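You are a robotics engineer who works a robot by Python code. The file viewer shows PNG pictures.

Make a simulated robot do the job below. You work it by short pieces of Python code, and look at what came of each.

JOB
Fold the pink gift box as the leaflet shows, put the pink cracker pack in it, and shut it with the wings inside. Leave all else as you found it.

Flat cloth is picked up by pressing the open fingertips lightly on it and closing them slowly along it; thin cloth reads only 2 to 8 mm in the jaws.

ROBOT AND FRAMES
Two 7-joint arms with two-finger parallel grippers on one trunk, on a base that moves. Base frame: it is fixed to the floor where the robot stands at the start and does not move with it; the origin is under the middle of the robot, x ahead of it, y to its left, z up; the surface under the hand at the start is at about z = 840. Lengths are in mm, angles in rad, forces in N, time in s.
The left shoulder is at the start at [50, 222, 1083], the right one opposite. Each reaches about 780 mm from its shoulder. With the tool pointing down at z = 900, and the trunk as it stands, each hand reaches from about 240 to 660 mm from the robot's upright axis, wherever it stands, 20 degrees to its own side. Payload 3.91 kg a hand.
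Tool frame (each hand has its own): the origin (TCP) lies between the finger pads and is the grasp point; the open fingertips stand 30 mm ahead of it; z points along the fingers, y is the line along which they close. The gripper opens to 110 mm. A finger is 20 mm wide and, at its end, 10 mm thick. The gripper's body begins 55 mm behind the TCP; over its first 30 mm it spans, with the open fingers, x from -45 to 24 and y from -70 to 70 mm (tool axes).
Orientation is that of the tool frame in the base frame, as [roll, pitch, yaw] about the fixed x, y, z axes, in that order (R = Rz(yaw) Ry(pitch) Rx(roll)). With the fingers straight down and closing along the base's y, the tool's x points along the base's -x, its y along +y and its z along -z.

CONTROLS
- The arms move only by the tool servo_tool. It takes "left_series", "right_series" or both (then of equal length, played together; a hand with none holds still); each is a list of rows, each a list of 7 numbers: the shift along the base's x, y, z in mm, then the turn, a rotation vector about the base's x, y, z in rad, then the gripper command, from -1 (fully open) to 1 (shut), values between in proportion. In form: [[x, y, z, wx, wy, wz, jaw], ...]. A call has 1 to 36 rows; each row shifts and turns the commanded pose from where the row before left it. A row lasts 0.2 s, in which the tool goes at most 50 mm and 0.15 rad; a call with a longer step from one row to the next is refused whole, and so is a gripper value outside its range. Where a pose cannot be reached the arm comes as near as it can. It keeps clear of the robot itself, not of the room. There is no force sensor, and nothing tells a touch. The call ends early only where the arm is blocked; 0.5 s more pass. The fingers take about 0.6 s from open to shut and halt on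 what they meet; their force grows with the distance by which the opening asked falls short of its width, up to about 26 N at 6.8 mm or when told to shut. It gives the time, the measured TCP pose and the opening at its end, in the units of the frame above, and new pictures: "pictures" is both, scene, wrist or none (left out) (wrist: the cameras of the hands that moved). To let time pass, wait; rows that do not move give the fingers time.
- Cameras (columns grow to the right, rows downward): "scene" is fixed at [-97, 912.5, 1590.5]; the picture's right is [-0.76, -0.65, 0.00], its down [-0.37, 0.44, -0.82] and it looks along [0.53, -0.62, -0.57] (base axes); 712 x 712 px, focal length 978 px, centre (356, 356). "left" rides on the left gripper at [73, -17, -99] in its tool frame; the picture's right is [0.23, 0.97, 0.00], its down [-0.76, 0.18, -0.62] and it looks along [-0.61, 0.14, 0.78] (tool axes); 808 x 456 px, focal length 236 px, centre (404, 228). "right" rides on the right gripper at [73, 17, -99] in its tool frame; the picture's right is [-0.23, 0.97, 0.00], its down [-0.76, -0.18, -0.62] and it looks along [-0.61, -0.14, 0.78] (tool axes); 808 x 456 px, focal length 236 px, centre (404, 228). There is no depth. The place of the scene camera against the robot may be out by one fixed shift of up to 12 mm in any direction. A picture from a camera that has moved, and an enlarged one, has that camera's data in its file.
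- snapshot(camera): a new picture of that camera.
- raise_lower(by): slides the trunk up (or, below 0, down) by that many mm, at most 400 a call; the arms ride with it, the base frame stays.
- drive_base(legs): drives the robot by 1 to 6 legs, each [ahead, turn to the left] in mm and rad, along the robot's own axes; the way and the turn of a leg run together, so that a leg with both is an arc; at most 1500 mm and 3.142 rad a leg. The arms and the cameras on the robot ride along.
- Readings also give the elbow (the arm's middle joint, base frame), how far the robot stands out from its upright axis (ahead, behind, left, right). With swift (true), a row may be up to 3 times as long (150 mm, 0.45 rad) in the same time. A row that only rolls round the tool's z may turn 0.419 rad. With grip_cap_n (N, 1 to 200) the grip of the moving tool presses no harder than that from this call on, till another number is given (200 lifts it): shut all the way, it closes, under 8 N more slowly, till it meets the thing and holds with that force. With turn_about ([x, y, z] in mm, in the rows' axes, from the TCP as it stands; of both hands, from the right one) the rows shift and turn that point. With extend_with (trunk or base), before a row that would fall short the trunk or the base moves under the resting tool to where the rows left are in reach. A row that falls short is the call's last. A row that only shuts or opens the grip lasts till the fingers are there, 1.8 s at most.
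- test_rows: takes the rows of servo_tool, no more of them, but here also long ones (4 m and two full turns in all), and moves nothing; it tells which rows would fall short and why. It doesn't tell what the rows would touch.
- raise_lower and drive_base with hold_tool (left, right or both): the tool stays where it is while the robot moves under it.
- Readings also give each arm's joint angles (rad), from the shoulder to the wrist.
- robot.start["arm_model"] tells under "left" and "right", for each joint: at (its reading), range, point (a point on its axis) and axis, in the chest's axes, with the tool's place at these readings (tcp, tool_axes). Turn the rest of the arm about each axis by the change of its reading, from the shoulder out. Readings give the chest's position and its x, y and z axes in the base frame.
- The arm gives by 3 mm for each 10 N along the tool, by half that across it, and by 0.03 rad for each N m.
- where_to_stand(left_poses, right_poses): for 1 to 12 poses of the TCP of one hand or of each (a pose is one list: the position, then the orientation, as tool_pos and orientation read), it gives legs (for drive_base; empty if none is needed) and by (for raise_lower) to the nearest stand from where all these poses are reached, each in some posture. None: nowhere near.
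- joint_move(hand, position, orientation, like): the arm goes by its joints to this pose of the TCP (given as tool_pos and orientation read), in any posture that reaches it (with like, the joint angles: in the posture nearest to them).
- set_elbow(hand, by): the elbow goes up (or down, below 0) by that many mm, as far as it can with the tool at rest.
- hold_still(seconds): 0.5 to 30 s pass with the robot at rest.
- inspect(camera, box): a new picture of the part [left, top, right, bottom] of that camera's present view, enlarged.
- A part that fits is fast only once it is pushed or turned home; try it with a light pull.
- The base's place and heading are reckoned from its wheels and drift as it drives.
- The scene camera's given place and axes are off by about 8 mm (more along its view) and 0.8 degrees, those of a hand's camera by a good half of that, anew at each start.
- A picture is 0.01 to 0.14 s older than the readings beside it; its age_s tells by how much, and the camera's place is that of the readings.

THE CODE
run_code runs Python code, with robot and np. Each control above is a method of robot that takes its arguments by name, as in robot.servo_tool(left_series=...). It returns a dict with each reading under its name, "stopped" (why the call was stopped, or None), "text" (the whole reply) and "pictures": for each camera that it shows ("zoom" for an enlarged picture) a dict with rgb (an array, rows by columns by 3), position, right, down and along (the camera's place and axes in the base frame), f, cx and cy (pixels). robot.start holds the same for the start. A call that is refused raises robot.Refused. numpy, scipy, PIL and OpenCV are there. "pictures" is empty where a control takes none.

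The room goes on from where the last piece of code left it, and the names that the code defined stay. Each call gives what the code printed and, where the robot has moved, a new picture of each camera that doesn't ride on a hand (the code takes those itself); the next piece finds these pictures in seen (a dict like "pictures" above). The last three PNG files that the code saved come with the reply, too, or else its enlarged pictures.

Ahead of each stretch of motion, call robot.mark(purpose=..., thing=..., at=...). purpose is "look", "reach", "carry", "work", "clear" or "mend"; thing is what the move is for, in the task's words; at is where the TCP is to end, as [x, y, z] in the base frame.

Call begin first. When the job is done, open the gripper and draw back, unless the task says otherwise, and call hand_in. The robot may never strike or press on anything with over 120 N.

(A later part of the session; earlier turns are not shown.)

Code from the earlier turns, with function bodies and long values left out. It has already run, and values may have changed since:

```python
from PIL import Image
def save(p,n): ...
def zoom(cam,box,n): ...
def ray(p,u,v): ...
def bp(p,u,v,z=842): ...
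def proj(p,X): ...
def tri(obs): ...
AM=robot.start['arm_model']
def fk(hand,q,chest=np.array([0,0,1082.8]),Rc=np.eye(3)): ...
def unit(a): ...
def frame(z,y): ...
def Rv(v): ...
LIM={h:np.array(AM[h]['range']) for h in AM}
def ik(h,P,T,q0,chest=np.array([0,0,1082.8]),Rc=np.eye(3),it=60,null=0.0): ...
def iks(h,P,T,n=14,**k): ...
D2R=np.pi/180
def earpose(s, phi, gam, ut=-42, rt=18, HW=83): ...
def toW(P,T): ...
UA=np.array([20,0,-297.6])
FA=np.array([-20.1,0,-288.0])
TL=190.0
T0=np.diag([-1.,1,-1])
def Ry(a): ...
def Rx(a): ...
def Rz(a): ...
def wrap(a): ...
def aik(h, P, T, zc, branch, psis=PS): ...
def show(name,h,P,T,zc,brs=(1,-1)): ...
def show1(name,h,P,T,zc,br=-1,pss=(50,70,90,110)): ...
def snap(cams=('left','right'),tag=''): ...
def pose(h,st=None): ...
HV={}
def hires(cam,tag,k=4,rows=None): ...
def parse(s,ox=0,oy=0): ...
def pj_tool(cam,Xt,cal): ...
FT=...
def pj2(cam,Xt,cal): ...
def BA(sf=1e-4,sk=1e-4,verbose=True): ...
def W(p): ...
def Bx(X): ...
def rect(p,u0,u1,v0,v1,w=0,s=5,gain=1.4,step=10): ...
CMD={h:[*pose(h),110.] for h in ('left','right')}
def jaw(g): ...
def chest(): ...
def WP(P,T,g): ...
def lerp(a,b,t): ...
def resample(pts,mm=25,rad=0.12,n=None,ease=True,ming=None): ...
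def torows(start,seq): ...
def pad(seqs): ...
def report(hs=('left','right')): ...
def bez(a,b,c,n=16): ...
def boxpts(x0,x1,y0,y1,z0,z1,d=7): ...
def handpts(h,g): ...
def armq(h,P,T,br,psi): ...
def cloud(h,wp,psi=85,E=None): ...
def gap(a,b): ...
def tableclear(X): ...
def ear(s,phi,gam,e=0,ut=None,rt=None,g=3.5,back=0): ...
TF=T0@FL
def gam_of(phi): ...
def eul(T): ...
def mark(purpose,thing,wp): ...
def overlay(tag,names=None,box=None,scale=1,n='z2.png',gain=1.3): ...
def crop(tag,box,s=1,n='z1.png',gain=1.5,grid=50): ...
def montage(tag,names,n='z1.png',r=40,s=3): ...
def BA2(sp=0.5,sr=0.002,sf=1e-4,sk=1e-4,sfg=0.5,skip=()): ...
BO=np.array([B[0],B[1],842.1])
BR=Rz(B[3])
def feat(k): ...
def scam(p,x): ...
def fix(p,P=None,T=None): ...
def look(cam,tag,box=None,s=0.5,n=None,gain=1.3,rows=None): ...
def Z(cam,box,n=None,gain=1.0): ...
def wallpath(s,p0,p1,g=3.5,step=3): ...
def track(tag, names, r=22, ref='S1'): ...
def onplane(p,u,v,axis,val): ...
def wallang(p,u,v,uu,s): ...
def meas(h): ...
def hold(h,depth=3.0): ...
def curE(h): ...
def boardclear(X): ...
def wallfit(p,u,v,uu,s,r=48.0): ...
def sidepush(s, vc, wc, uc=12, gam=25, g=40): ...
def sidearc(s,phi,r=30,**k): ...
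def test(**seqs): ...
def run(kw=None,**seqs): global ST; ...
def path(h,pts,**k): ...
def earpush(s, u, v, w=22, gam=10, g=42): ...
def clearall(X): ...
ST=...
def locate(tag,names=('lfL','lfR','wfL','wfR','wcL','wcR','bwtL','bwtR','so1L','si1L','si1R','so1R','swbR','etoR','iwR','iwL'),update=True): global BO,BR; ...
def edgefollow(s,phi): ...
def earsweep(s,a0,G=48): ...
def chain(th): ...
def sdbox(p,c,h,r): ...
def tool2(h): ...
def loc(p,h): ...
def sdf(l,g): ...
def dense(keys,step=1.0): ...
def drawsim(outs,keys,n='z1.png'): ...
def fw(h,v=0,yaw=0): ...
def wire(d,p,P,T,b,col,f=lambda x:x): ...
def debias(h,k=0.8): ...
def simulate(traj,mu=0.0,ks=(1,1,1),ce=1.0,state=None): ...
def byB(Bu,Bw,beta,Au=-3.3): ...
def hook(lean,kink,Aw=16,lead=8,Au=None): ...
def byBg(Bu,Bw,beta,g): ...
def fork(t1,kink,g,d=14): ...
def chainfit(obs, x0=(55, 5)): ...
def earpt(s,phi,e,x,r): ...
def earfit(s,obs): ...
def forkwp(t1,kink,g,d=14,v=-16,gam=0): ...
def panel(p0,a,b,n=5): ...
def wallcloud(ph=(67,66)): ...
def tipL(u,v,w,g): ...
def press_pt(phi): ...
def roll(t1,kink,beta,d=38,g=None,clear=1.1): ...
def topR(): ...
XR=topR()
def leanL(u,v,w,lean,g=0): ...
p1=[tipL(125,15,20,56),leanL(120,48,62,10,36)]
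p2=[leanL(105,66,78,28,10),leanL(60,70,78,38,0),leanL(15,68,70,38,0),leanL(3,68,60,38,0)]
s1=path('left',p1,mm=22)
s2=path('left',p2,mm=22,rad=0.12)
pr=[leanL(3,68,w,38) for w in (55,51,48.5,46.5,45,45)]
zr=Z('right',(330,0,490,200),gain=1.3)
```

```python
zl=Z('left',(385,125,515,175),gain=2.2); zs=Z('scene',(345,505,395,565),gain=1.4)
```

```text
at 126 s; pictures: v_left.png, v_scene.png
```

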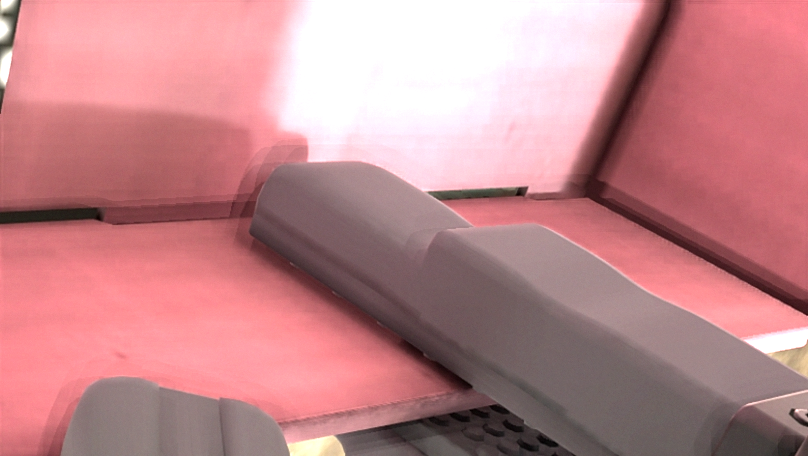

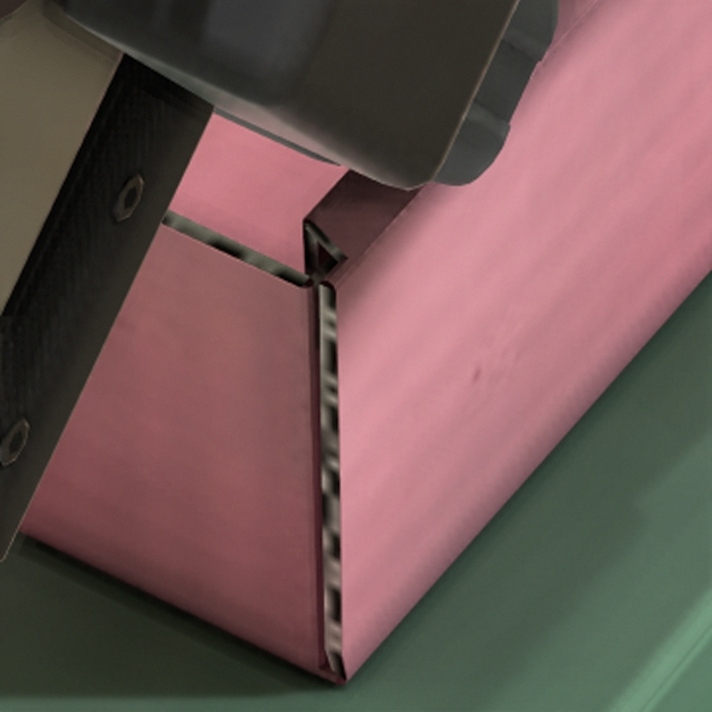

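```python
sR=[fw((-4.6,7,90,7.4))]*6
pr=[leanL(3,68,w,38) for w in (45,45,44,43,42.5,42.5)]
run(left=pr,right=sR)
zl=Z('left',(385,125,515,175),gain=2.2); zs=Z('scene',(345,505,395,565),gain=1.4)
```

```text
['t: 127.1'] stopped: None chest [-43.7, 210.8, 1208.8] [0.995, 0.0998, 0.0009]
left tcp [ 2.3 80.4 77.9] tip [ 2.2 61.8 54.4] err [-0.7  0.3  6.8] [-0.006  0.002 -0.005] open 0.0 q [ 1.1   0.91 -1.44  1.81  1.72 -0.9  -2.42]
right tcp [-0.7 -0.6 38.1] tip [-0.5 -0.6  8.1] err [ 0.2 -0.6  1.1] [ 0.002 -0.007 -0.004] open 8.1 q [ 1.27  0.12 -1.66  1.43  1.29 -1.41 -0.26]
at 128 s; pictures: scene, v_left.png, v_scene.png
```

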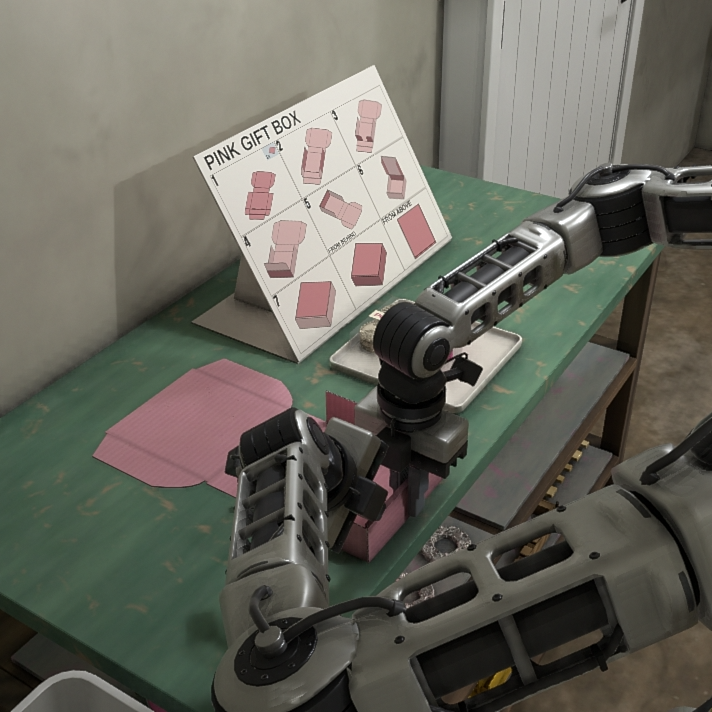

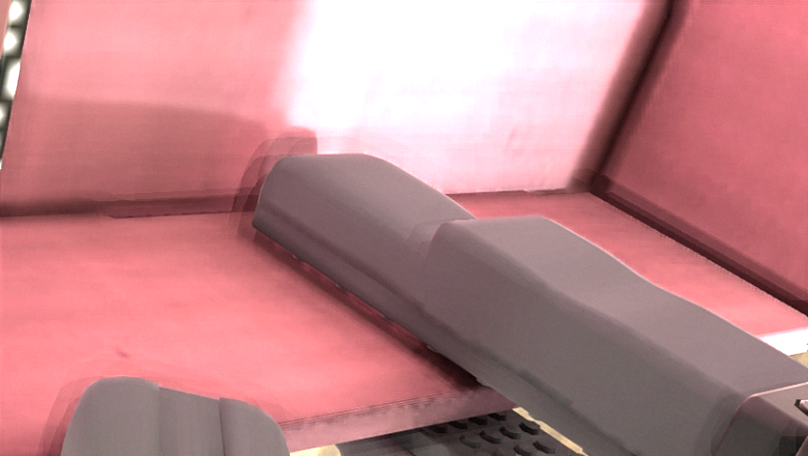

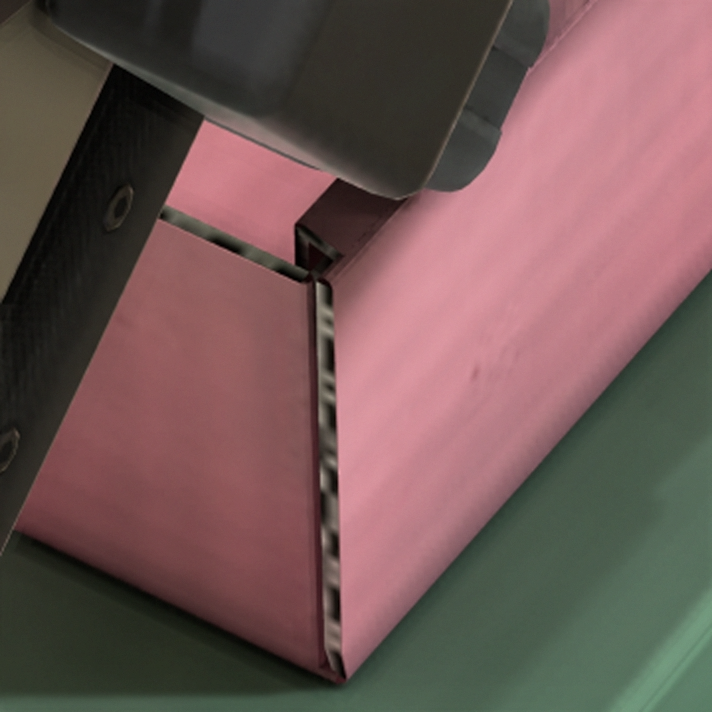

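```python
sR=[fw((-5.2,7,91,7.4)),fw((-4.2,7,92,4.0))]; sR+=[sR[-1]]*3
run(right=sR); print(ST['text'])
zl=Z('left',(385,125,515,175),gain=2.2); zs=Z('scene',(345,505,395,565),gain=1.4)
```

```text
['t: 129.0'] stopped: None chest [-43.7, 210.9, 1208.8] [0.995, 0.0998, 0.0009]
left tcp [ 2.6 80.2 77.6] tip [ 2.4 61.6 54.1] err [-0.4  0.   6.5] [-0.006  0.002 -0.005] open 0.0 q [ 1.1   0.91 -1.44  1.81  1.72 -0.9  -2.42]
right tcp [ 0.5  0.8 36.6] tip [-0.3  0.7  6.6] err [ 1.6  0.8 -0.3] [-0.006 -0.009 -0.005] open 6.1 q [ 1.27  0.11 -1.65  1.4   1.31 -1.43 -0.28]
t: 129.0
left_tool_pos: [362.4, 366.5, 919.7]
left_orientation: [2.472, 0.002, 0.121]
left_opening: 0.0
left_joint angles: [1.1, 0.906, -1.44, 1.808, 1.724, -0.901, -2.417]
left_elbow: [140.4, 674.2, 1121.2]
right_tool_pos: [370.3, 287.5, 878.7]
right_orientation: [3.116, -0.006, -1.45]
right_opening: 6.1
right_joint angles: [1.267, 0.11, -1.646, 1.396, 1.312, -1.426, -0.278]
right_elbow: [311.0, 10.1, 1120.2]
right joints allow a turn about the tool's z of: [4.014, -2.618]
trunk travel left (down, up): [-452.0, 30.0]
robot x, y, heading: [-42.7, 210.3, 0.102]
stands out: [517.0, 293.0, 509.0, 293.0]
chest position: [-43.7, 210.9, 1208.8]
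chest axes: [[0.995, 0.0998, 0.0009], [-0.0998, 0.995, -0.0001], [-0.0009, 0.0, 1.0]]
at 129 s; pictures: scene, v_left.png, v_scene.png
```

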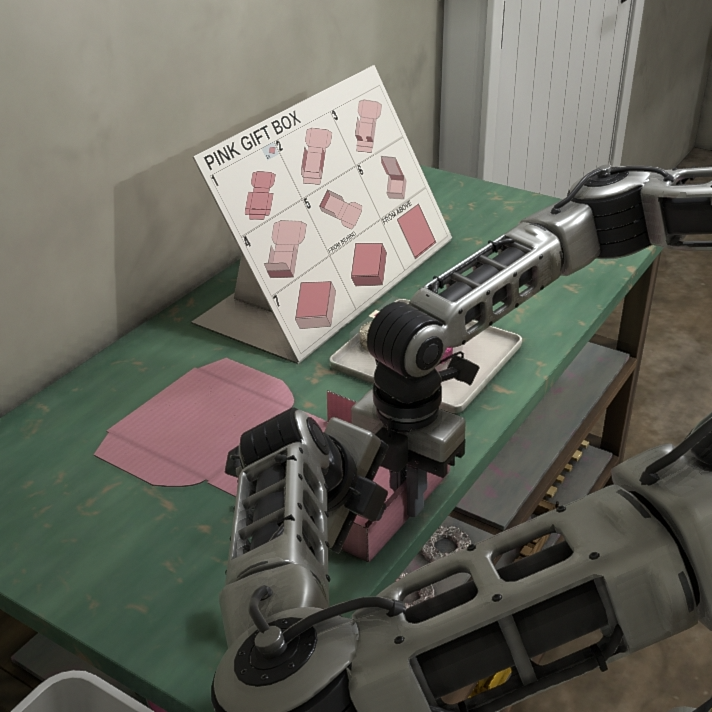

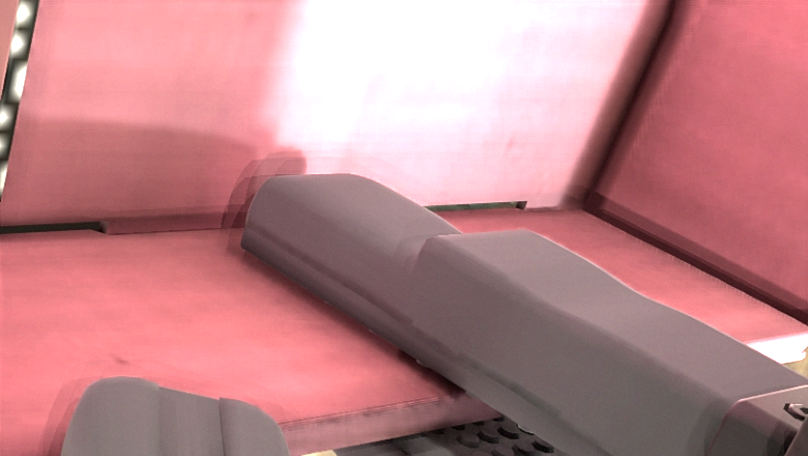

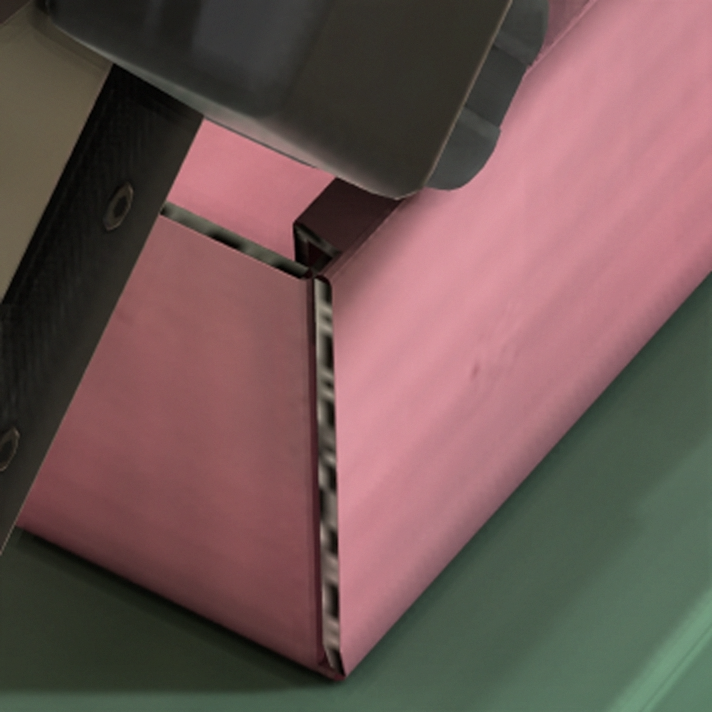

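```python
sR=[fw((-4.2,w,92,4.0)) for w in (6,5,4,3.5,3.5)]
pr=[leanL(3,68,w,38) for w in (42,41.5,41,40.5,40.5)]
run(left=pr,right=sR)
zl=Z('left',(385,125,515,175),gain=2.2); zs=Z('scene',(345,505,395,565),gain=1.4)
```

```text
['t: 130.1'] stopped: None chest [-43.7, 211.2, 1209.1] [0.995, 0.0999, 0.0017]
left tcp [ 2.1 80.  75.9] tip [ 2.1 61.3 52.4] err [-0.9 -0.2  6.8] [-0.009 -0.001 -0.004] open 0.0 q [ 1.1   0.9  -1.44  1.8   1.73 -0.9  -2.42]
right tcp [ 0.5  0.7 36.4] tip [-0.3  0.6  6.4] err [1.6 0.7 3. ] [-0.004 -0.009 -0.006] open 6.4 q [ 1.26  0.11 -1.64  1.4   1.31 -1.42 -0.28]
at 130 s; pictures: scene, v_left.png, v_scene.png
```

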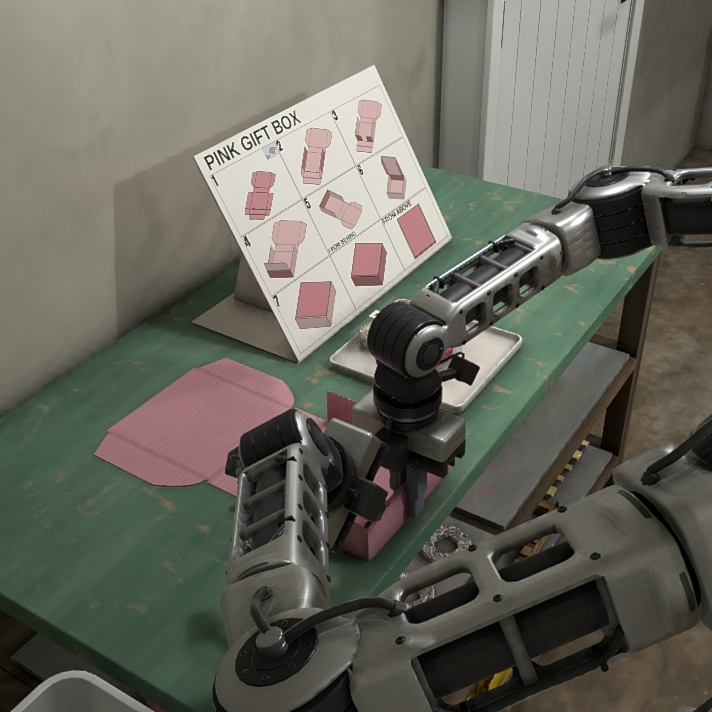

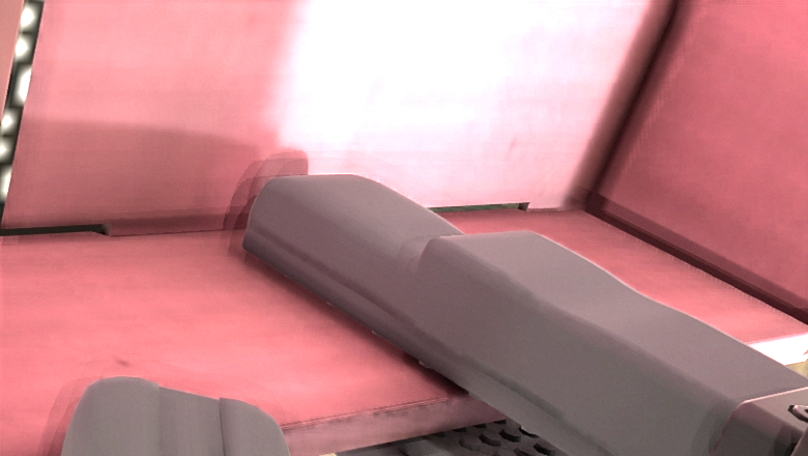

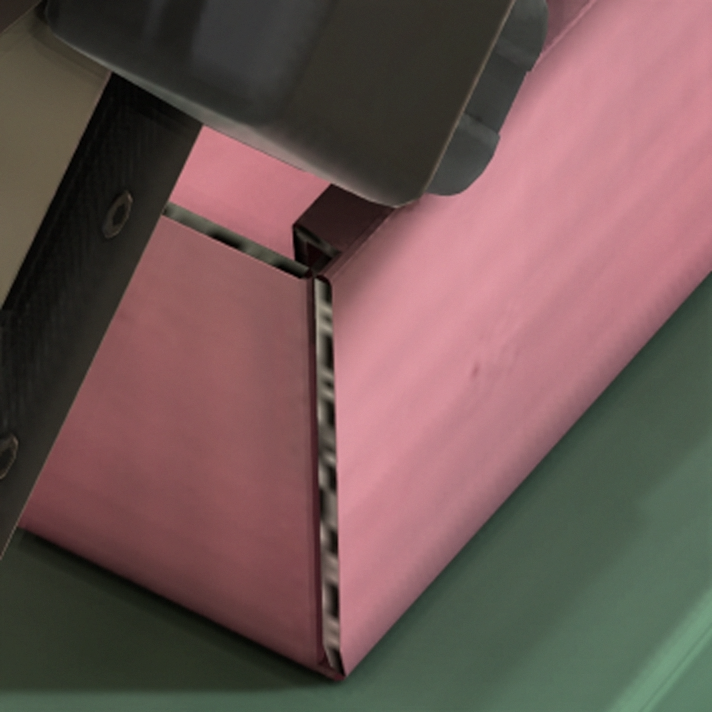

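```python
zl=Z('left',(385,125,515,175),gain=1.0); a=zl['rgb'].astype(float)
def en(x0,y0,x1,y1,s=8):
    c=a[y0:y1,x0:x1]; c=(c/c.max())**0.7*255; return Image.fromarray(c.astype('uint8')).resize(((x1-x0)*s,(y1-y0)*s),Image.BICUBIC)
im=Image.new('RGB',(1600,560)); im.paste(en(50,195,150,265),(0,0)); im.paste(en(480,175,580,245),(800,0)); im.save('z1.png')
for nm,p in dict(si2L=[4.5,27.8,0],si2L_bot=[4.5,27.8,-1.7],si1L=[0.95,27.8,0],so2R=[4.5,-64.8,0],tab_w0=[2.6,31,0],tab_wm1=[2.6,31,-1],tab_u35=[3.6,31,0],sh=[2.6,28,2.1]).items(): print(nm,proj(zl,W(p)).round(1))
print(Bx(zl['position']),zl['f'])
```

```text
si2L [109.3 213.3]
si2L_bot [101.5 207.8]
si1L [103.2 239.3]
so2R [531.3 189.4]
tab_w0 [ 87.1 228.5]
tab_wm1 [ 82.6 225.2]
tab_u35 [ 88.8 221.1]
sh [114.5 234.3]
[ 71.6827 157.2428 140.0377] 1465.3
at 130 s; pictures: v_left.png, z1.png
```

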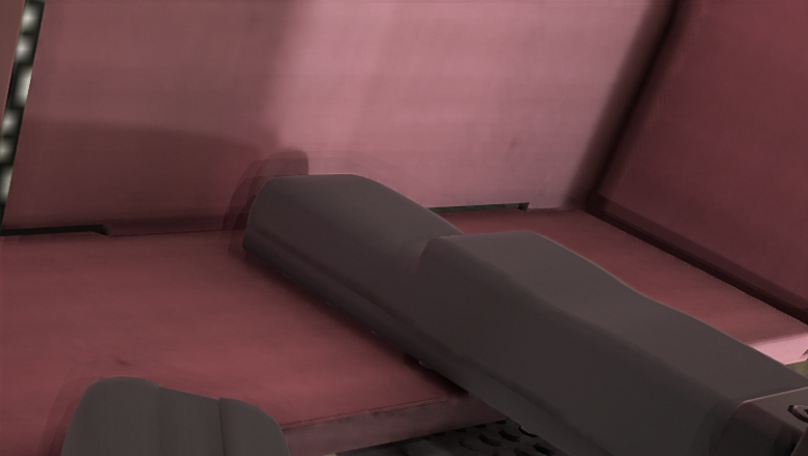

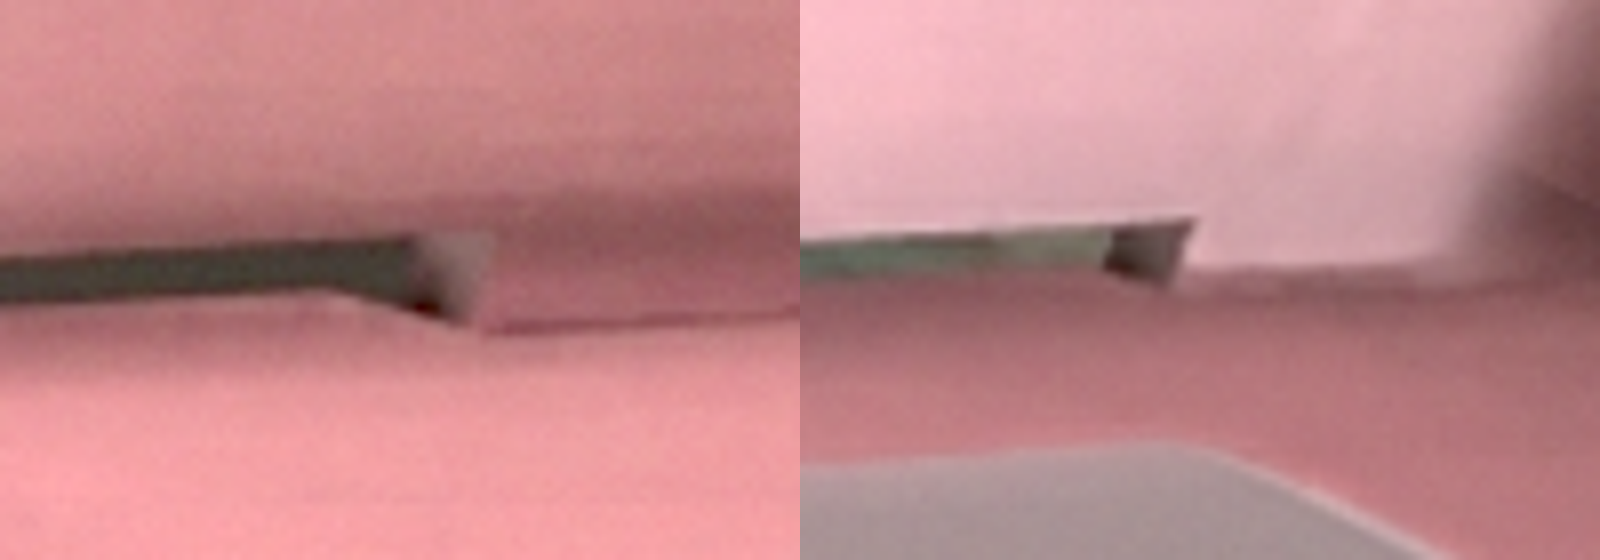

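```python
sR=[fw((-4.6,5.5,91.5,4.0)),fw((-7.5,6,90.5,12)),fw((-7.5,7,90,12))]+[fw((-7.5,7,90,12))]*6
sL=[leanL(3,68,w,38) for w in (40.5,40.5,40.5,41,44,48,53,58,62)]
mark('clear','pink gift box (inner wall top)',sL[-1]); run(left=sL,right=sR)
zl=Z('left',(385,125,535,205),gain=2.0); zs=Z('scene',(345,505,395,565),gain=1.4); zr=Z('right',(330,0,490,200),gain=1.3)
```

```text
['t: 132.6'] stopped: None chest [-44.0, 211.4, 1208.9] [0.995, 0.0998, 0.0]
left tcp [ 2.1 80.1 91.8] tip [ 2.  61.6 68.1] err [-0.9 -0.1  1.2] [ 0.001  0.003 -0.004] open 0.0 q [ 1.15  0.92 -1.46  1.84  1.74 -0.92 -2.38]
right tcp [ 0.3  0.5 36.3] tip [0.3 0.5 6.3] err [ 1.8  0.5 -0.7] [ 0.     0.002 -0.001] open 12.2 q [ 1.27  0.12 -1.65  1.43  1.29 -1.42 -0.26]
at 133 s; pictures: scene, v_left.png, v_scene.png, v_right.png
```

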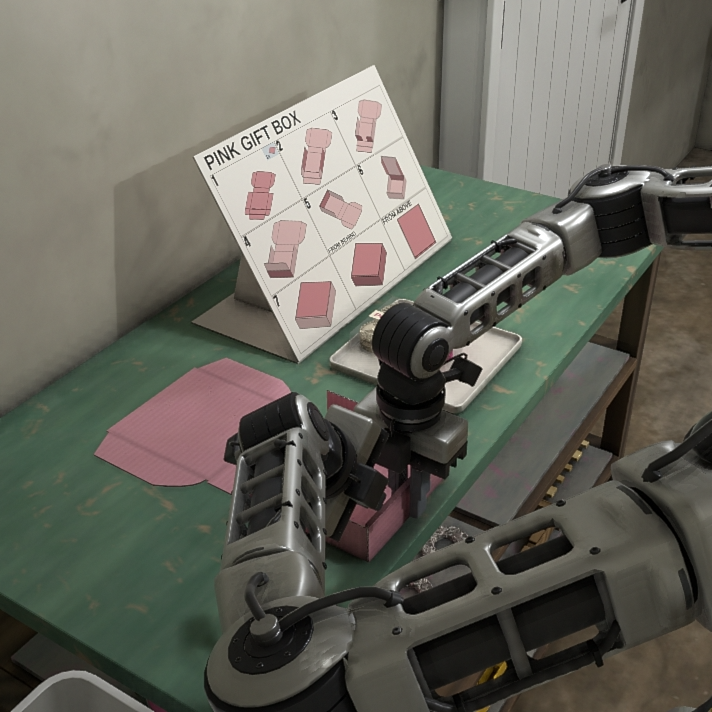

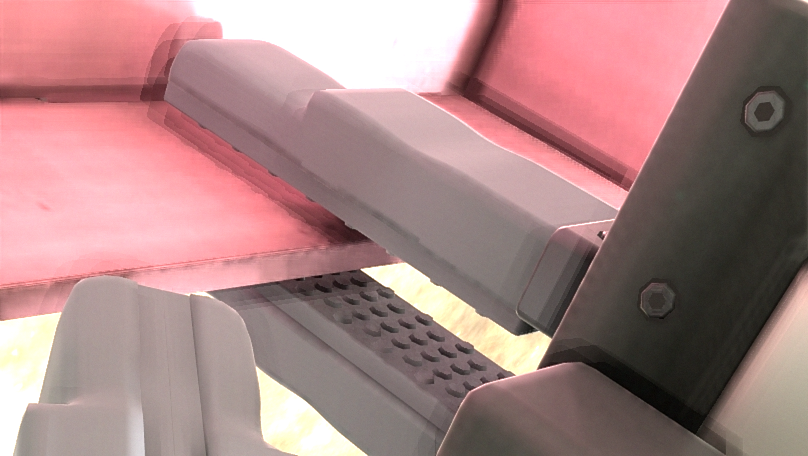

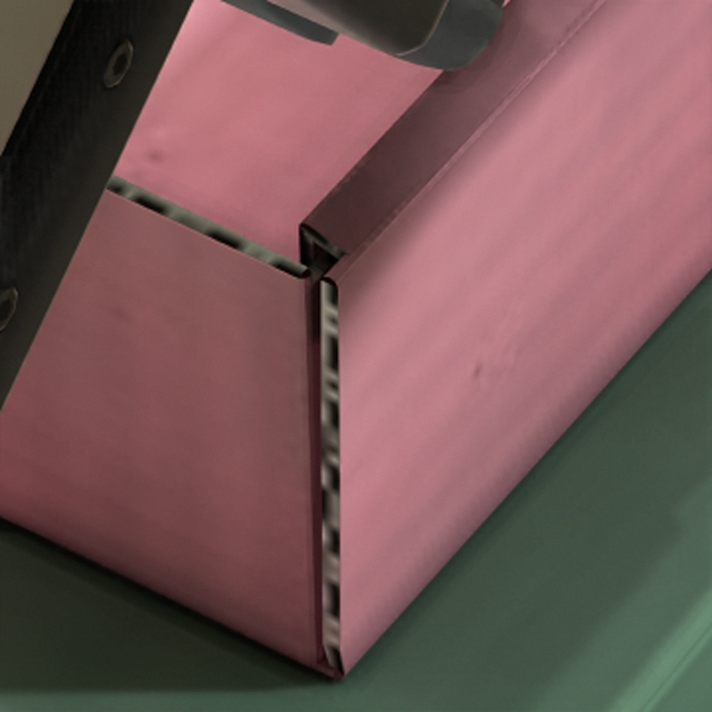

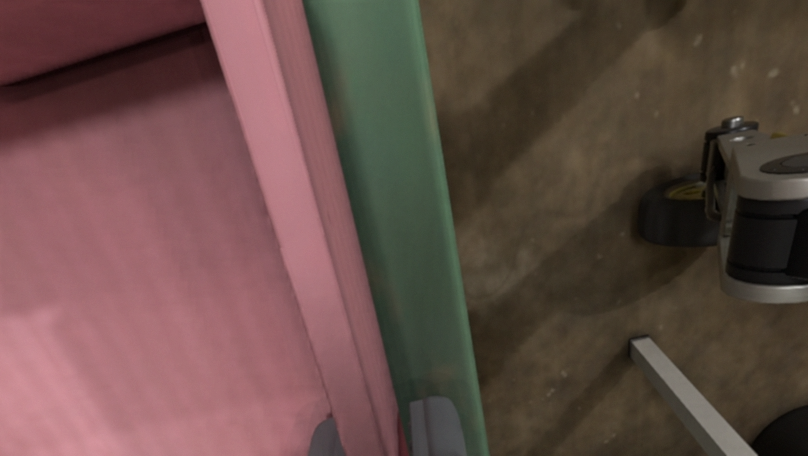

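```python
import inspect as _ins
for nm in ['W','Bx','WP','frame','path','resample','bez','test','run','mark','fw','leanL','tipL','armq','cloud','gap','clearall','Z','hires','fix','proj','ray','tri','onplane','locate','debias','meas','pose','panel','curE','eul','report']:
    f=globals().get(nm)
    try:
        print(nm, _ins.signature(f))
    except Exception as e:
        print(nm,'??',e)
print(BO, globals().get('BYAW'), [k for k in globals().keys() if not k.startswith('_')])
s=robot.snapshot(camera='scene')
from PIL import Image
Image.fromarray(s['pictures']['scene']['rgb']).save('a_scene.png')
l=robot.snapshot(camera='left'); Image.fromarray(l['pictures']['left']['rgb']).save('a_left.png')
r=robot.snapshot(camera='right'); Image.fromarray(r['pictures']['right']['rgb']).save('a_right.png')
```

```text
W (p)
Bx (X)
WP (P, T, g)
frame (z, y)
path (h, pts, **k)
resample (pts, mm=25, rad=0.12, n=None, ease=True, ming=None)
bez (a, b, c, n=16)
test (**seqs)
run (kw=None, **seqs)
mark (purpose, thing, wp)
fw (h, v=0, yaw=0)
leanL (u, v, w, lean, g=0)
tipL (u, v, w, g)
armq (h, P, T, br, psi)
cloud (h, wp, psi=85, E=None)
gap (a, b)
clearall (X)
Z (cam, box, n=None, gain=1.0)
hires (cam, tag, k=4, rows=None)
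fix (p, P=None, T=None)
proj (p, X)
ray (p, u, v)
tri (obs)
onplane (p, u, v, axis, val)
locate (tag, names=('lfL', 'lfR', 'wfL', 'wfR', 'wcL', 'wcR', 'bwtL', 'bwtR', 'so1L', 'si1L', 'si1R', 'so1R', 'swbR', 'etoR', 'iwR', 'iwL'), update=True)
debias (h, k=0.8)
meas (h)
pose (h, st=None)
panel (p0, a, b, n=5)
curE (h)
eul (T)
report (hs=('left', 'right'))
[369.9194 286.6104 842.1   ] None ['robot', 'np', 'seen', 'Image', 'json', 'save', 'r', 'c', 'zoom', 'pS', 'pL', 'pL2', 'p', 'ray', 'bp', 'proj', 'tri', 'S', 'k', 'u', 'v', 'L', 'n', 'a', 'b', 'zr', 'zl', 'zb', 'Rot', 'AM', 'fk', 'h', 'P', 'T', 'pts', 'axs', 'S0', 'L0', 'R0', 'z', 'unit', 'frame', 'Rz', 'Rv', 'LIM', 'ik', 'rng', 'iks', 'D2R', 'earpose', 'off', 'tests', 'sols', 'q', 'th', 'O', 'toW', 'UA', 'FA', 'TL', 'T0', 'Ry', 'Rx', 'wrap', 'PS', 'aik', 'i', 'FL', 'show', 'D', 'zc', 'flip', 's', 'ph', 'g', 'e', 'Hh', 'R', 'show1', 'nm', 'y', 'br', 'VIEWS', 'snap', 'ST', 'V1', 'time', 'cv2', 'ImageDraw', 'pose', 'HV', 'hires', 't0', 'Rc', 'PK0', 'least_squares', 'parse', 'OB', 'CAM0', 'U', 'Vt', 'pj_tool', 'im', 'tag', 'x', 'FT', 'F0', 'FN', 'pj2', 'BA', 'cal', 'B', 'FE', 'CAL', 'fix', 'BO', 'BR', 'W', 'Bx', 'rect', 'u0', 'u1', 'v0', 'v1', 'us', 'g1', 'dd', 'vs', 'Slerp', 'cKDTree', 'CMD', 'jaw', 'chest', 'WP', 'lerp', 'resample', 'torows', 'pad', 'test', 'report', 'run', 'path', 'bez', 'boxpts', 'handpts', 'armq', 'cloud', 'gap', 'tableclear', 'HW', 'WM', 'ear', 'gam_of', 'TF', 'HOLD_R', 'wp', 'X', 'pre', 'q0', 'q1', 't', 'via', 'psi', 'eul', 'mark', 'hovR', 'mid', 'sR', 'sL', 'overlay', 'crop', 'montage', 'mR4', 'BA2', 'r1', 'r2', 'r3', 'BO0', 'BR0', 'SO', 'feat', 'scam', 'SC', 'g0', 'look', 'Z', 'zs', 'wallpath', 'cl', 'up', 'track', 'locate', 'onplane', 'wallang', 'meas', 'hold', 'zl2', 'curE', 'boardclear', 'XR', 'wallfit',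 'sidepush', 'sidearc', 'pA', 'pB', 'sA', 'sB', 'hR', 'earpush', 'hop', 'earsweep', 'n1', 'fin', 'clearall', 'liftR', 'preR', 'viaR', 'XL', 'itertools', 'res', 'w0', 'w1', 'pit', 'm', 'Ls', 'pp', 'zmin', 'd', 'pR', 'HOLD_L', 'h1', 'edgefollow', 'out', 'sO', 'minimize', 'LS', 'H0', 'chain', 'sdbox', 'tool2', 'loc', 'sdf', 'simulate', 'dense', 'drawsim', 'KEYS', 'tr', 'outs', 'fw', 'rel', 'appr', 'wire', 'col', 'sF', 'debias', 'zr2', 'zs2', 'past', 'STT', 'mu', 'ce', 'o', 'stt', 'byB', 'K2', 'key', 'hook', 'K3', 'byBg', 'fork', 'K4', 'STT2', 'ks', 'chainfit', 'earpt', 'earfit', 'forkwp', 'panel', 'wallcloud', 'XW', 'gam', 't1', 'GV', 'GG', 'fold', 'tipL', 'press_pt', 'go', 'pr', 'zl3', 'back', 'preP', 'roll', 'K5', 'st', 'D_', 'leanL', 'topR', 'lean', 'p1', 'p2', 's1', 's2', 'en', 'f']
at 133 s; pictures: a_scene.png, a_left.png, a_right.png
```

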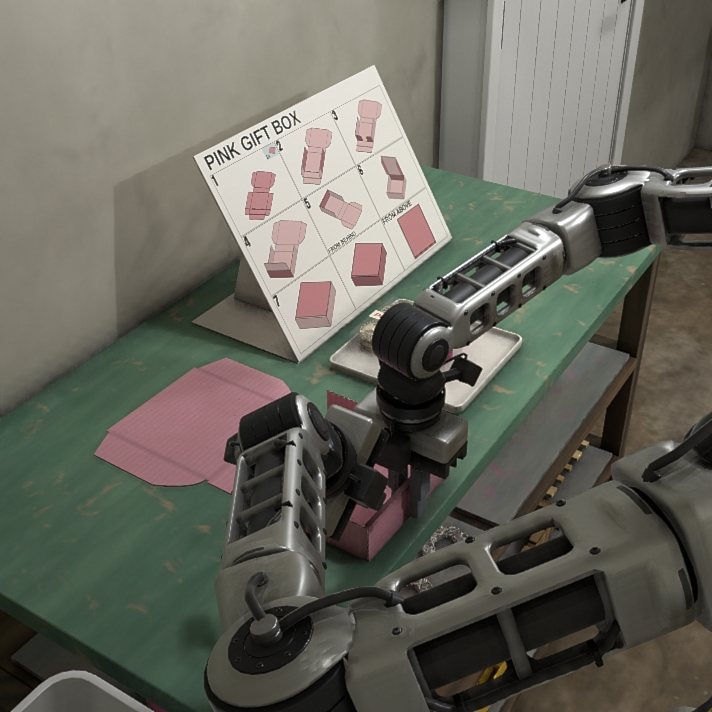

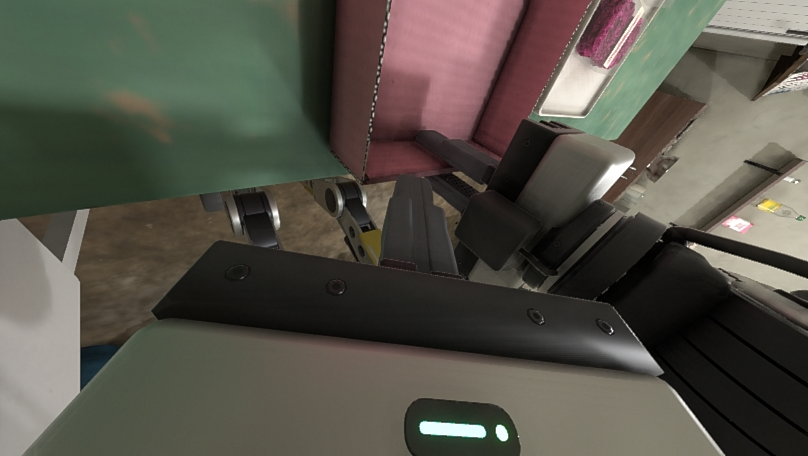

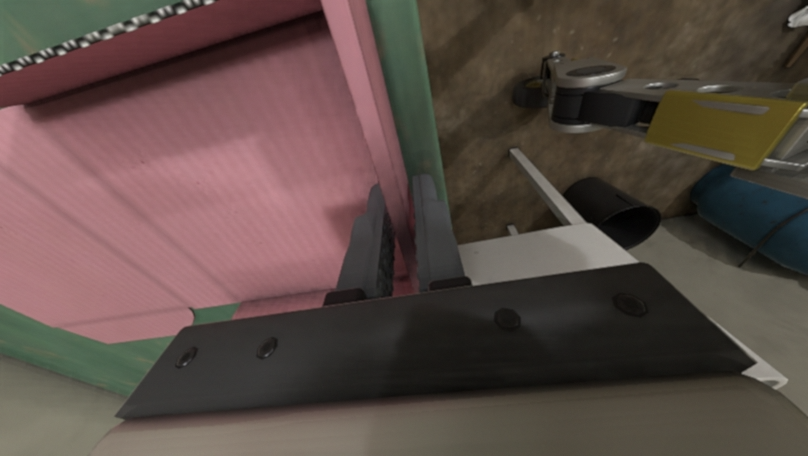

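```python
a=robot.inspect(camera='scene',box=[345,140,445,240]); Image.fromarray(a['pictures']['zoom']['rgb']).save('a1.png')
a=robot.inspect(camera='scene',box=[270,190,450,370]); Image.fromarray(a['pictures']['zoom']['rgb']).save('a2.png')
a=robot.inspect(camera='scene',box=[80,330,400,600]); Image.fromarray(a['pictures']['zoom']['rgb']).save('a3.png')
print(BR, CMD, ST.keys())
import dis
```

```text
[[ 0.9921 -0.1255  0.    ]
 [ 0.1255  0.9921  0.    ]
 [ 0.      0.      1.    ]] {'left': [array([362.8311, 366.5185, 932.6656]), array([[ 0.9921,  0.0989,  0.0773],
       [ 0.1255, -0.7818, -0.6108],
       [ 0.    ,  0.6157, -0.788 ]]), 0], 'right': [array([368.4313, 286.4221, 879.1   ]), array([[ 0.1255, -0.9921,  0.    ],
       [-0.9921, -0.1255,  0.    ],
       [ 0.    , -0.    , -1.    ]]), 12]} dict_keys(['stopped', 'text', 't', 'left_tool_pos', 'left_orientation', 'left_opening', 'left_joint angles', 'left_elbow', 'right_tool_pos', 'right_orientation', 'right_opening', 'right_joint angles', 'right_elbow', "left joints allow a turn about the tool's z of", "right joints allow a turn about the tool's z of", 'trunk travel left (down, up)', 'robot x, y, heading', 'stands out', 'chest position', 'chest axes', 'pictures'])
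at 133 s; pictures: a1.png, a2.png, a3.png
```

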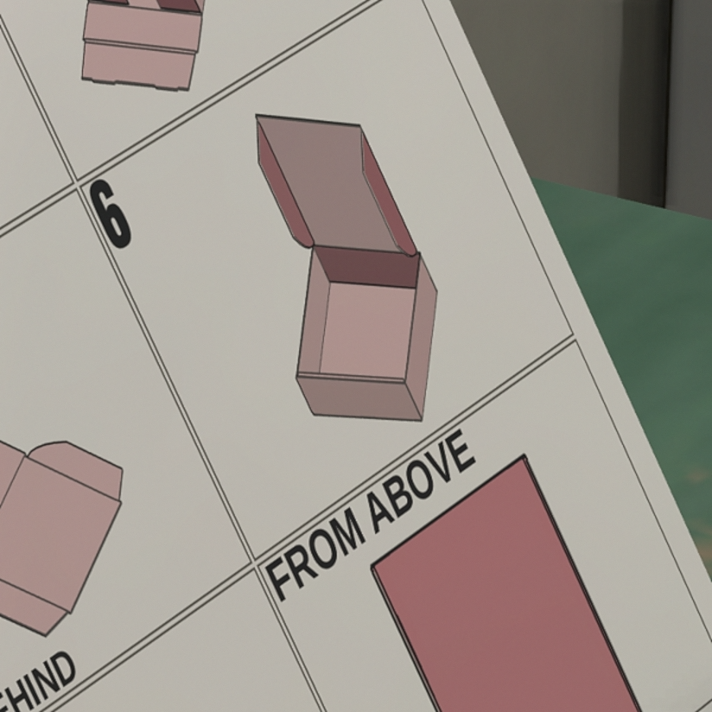

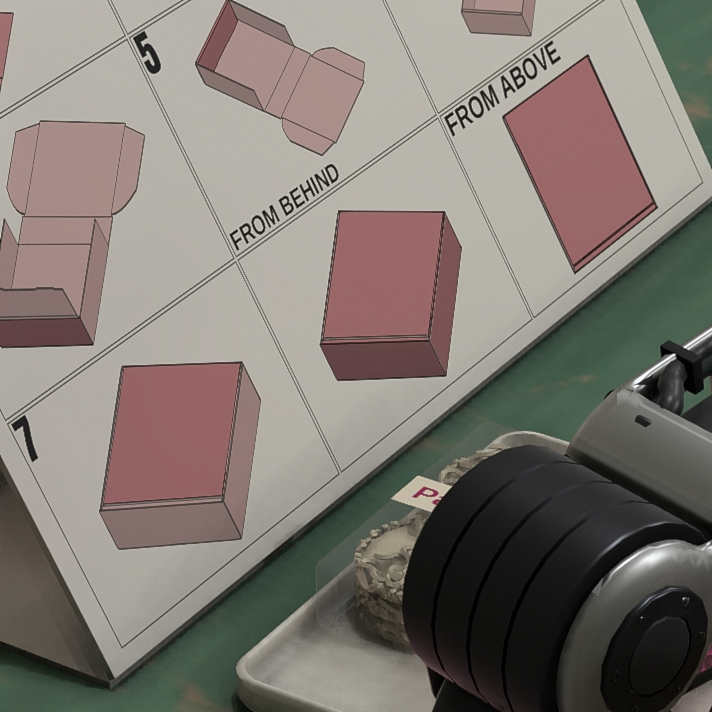

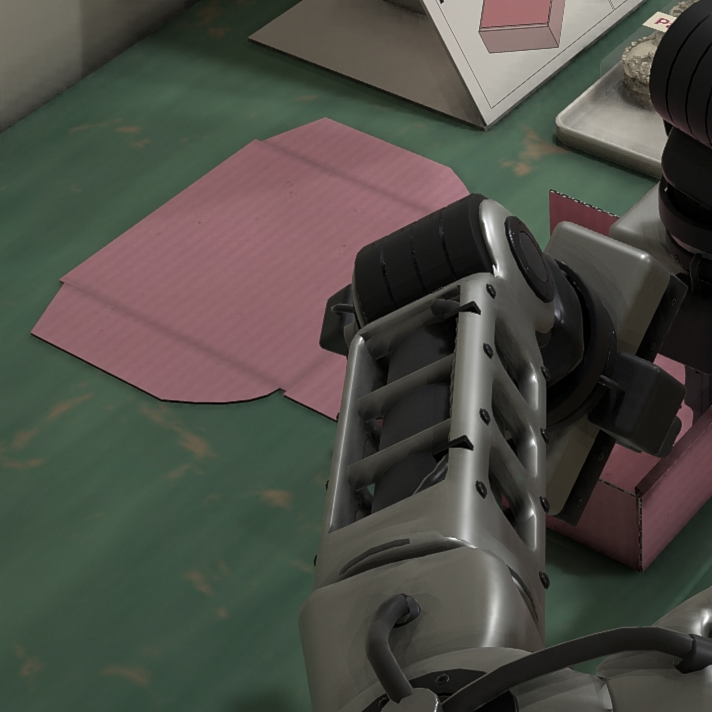

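```python
print(UA,FA,TL,LIM)
for k in ['robot x, y, heading','stands out','chest position','chest axes','trunk travel left (down, up)','left_elbow','right_elbow']: print(k,ST[k])
print(ST['text'])
print(Bx(np.array(ST['chest position'])))
for h in ['left','right']:
    print(h,[ (np.round(j['point'],1),j['range']) for j in AM[h]['joints']] if 'joints' in AM[h] else AM[h])
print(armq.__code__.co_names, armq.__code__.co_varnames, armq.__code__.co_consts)
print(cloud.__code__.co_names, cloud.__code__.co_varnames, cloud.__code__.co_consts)
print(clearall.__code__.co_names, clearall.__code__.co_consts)
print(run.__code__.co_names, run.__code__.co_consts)
print(WP([0,0,0],TF,5), TF, T0)
```

```text
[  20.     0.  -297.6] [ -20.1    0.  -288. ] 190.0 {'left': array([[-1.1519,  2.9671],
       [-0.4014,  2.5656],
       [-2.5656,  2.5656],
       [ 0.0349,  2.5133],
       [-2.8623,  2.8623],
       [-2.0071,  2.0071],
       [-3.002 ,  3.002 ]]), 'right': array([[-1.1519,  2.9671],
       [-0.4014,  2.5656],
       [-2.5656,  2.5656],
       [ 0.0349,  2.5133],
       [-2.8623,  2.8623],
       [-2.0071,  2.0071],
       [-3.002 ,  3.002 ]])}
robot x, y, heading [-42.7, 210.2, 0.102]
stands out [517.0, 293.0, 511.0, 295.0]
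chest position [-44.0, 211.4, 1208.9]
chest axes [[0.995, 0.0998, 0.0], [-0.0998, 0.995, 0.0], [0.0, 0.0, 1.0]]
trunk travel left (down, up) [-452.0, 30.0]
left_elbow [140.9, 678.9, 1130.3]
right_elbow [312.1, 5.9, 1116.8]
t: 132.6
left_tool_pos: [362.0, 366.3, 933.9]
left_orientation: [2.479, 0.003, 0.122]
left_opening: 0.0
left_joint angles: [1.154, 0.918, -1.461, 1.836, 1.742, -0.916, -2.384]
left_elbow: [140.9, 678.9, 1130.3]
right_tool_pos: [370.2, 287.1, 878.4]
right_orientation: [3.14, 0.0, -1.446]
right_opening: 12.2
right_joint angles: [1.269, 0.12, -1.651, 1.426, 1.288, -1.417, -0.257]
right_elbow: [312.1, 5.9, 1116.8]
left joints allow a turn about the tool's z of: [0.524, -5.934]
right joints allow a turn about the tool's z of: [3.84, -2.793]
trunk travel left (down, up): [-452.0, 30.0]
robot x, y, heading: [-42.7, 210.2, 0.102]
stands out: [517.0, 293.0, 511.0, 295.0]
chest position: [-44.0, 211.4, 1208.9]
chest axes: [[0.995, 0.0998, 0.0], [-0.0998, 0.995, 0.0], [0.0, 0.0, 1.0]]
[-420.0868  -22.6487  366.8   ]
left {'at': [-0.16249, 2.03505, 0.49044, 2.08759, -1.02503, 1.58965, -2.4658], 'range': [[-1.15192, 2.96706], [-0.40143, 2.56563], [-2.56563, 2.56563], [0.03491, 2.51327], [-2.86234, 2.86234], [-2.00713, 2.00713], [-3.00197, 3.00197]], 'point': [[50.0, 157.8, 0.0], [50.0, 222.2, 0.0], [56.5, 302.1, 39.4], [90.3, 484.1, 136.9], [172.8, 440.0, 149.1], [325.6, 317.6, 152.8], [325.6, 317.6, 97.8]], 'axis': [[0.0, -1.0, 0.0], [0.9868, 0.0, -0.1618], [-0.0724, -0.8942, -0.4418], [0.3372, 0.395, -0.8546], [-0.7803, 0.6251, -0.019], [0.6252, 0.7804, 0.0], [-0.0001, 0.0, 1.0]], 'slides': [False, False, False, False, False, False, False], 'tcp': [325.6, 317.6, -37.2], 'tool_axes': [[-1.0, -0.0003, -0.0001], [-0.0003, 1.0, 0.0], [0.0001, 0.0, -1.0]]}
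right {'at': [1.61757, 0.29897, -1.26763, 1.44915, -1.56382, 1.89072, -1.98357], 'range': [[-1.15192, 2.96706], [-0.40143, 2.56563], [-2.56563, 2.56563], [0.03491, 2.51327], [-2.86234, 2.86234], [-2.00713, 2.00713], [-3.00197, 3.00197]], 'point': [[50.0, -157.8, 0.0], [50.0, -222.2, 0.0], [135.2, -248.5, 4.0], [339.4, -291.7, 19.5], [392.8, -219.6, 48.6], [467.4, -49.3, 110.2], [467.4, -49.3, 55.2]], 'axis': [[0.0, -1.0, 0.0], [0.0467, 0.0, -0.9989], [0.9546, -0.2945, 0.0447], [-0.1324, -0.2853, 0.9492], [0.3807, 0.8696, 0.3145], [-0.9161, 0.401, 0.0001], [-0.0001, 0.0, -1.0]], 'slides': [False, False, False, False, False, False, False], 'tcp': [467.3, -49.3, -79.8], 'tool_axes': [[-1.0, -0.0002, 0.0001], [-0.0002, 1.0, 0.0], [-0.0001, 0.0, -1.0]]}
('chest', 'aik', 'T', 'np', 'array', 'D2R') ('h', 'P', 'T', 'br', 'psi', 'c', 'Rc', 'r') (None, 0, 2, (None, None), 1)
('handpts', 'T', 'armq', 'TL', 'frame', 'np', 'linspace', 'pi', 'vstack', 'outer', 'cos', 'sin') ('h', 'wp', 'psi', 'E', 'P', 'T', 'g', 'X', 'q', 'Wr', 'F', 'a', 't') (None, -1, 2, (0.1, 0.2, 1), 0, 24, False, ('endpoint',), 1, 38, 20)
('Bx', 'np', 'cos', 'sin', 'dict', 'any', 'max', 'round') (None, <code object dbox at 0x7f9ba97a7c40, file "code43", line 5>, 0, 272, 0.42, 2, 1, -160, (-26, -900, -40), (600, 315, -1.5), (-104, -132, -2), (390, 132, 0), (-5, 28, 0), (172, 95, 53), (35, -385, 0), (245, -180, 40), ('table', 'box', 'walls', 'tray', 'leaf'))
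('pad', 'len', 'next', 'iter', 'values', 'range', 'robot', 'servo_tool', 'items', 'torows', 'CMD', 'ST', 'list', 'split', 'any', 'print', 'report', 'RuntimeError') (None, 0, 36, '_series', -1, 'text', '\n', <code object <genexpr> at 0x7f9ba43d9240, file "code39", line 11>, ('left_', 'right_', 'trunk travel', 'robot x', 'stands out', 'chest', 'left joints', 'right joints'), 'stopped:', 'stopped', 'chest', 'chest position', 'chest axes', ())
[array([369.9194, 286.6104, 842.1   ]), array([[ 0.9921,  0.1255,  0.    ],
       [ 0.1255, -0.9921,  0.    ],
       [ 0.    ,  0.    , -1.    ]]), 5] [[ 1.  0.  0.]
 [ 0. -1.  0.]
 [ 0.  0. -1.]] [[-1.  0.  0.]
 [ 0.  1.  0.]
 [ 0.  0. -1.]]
at 133 s; pictures: none, as the robot has not moved
```

```python
hires('scene','S',rows=[1,2,3])
print('before',BO,np.arctan2(BR[1,0],BR[0,0]))
locate('S',names=('lfL','lfR','wfL','wfR','wcL','bwtL'),update=False)
z=Z('scene',[300,440,440,580]); z2=Z('left',[300,60,520,200])
print(list(HV.keys()))
print(FT if isinstance(FT,dict) else type(FT))
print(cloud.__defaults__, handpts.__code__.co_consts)
```

```text
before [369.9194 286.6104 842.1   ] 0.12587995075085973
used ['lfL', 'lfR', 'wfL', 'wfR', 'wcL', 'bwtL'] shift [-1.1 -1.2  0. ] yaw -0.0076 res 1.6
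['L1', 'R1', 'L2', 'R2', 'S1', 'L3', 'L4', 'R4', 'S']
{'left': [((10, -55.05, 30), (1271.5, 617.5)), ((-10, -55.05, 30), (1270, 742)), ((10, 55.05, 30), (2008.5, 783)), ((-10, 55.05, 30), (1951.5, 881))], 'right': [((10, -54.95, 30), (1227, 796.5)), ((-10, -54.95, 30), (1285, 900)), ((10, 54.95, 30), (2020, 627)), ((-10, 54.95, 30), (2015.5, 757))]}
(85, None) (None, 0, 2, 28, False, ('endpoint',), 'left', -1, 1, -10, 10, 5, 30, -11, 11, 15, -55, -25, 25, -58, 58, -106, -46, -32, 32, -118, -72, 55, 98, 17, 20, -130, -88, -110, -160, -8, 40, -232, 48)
at 133 s; pictures: v_scene.png, v_left.png
```

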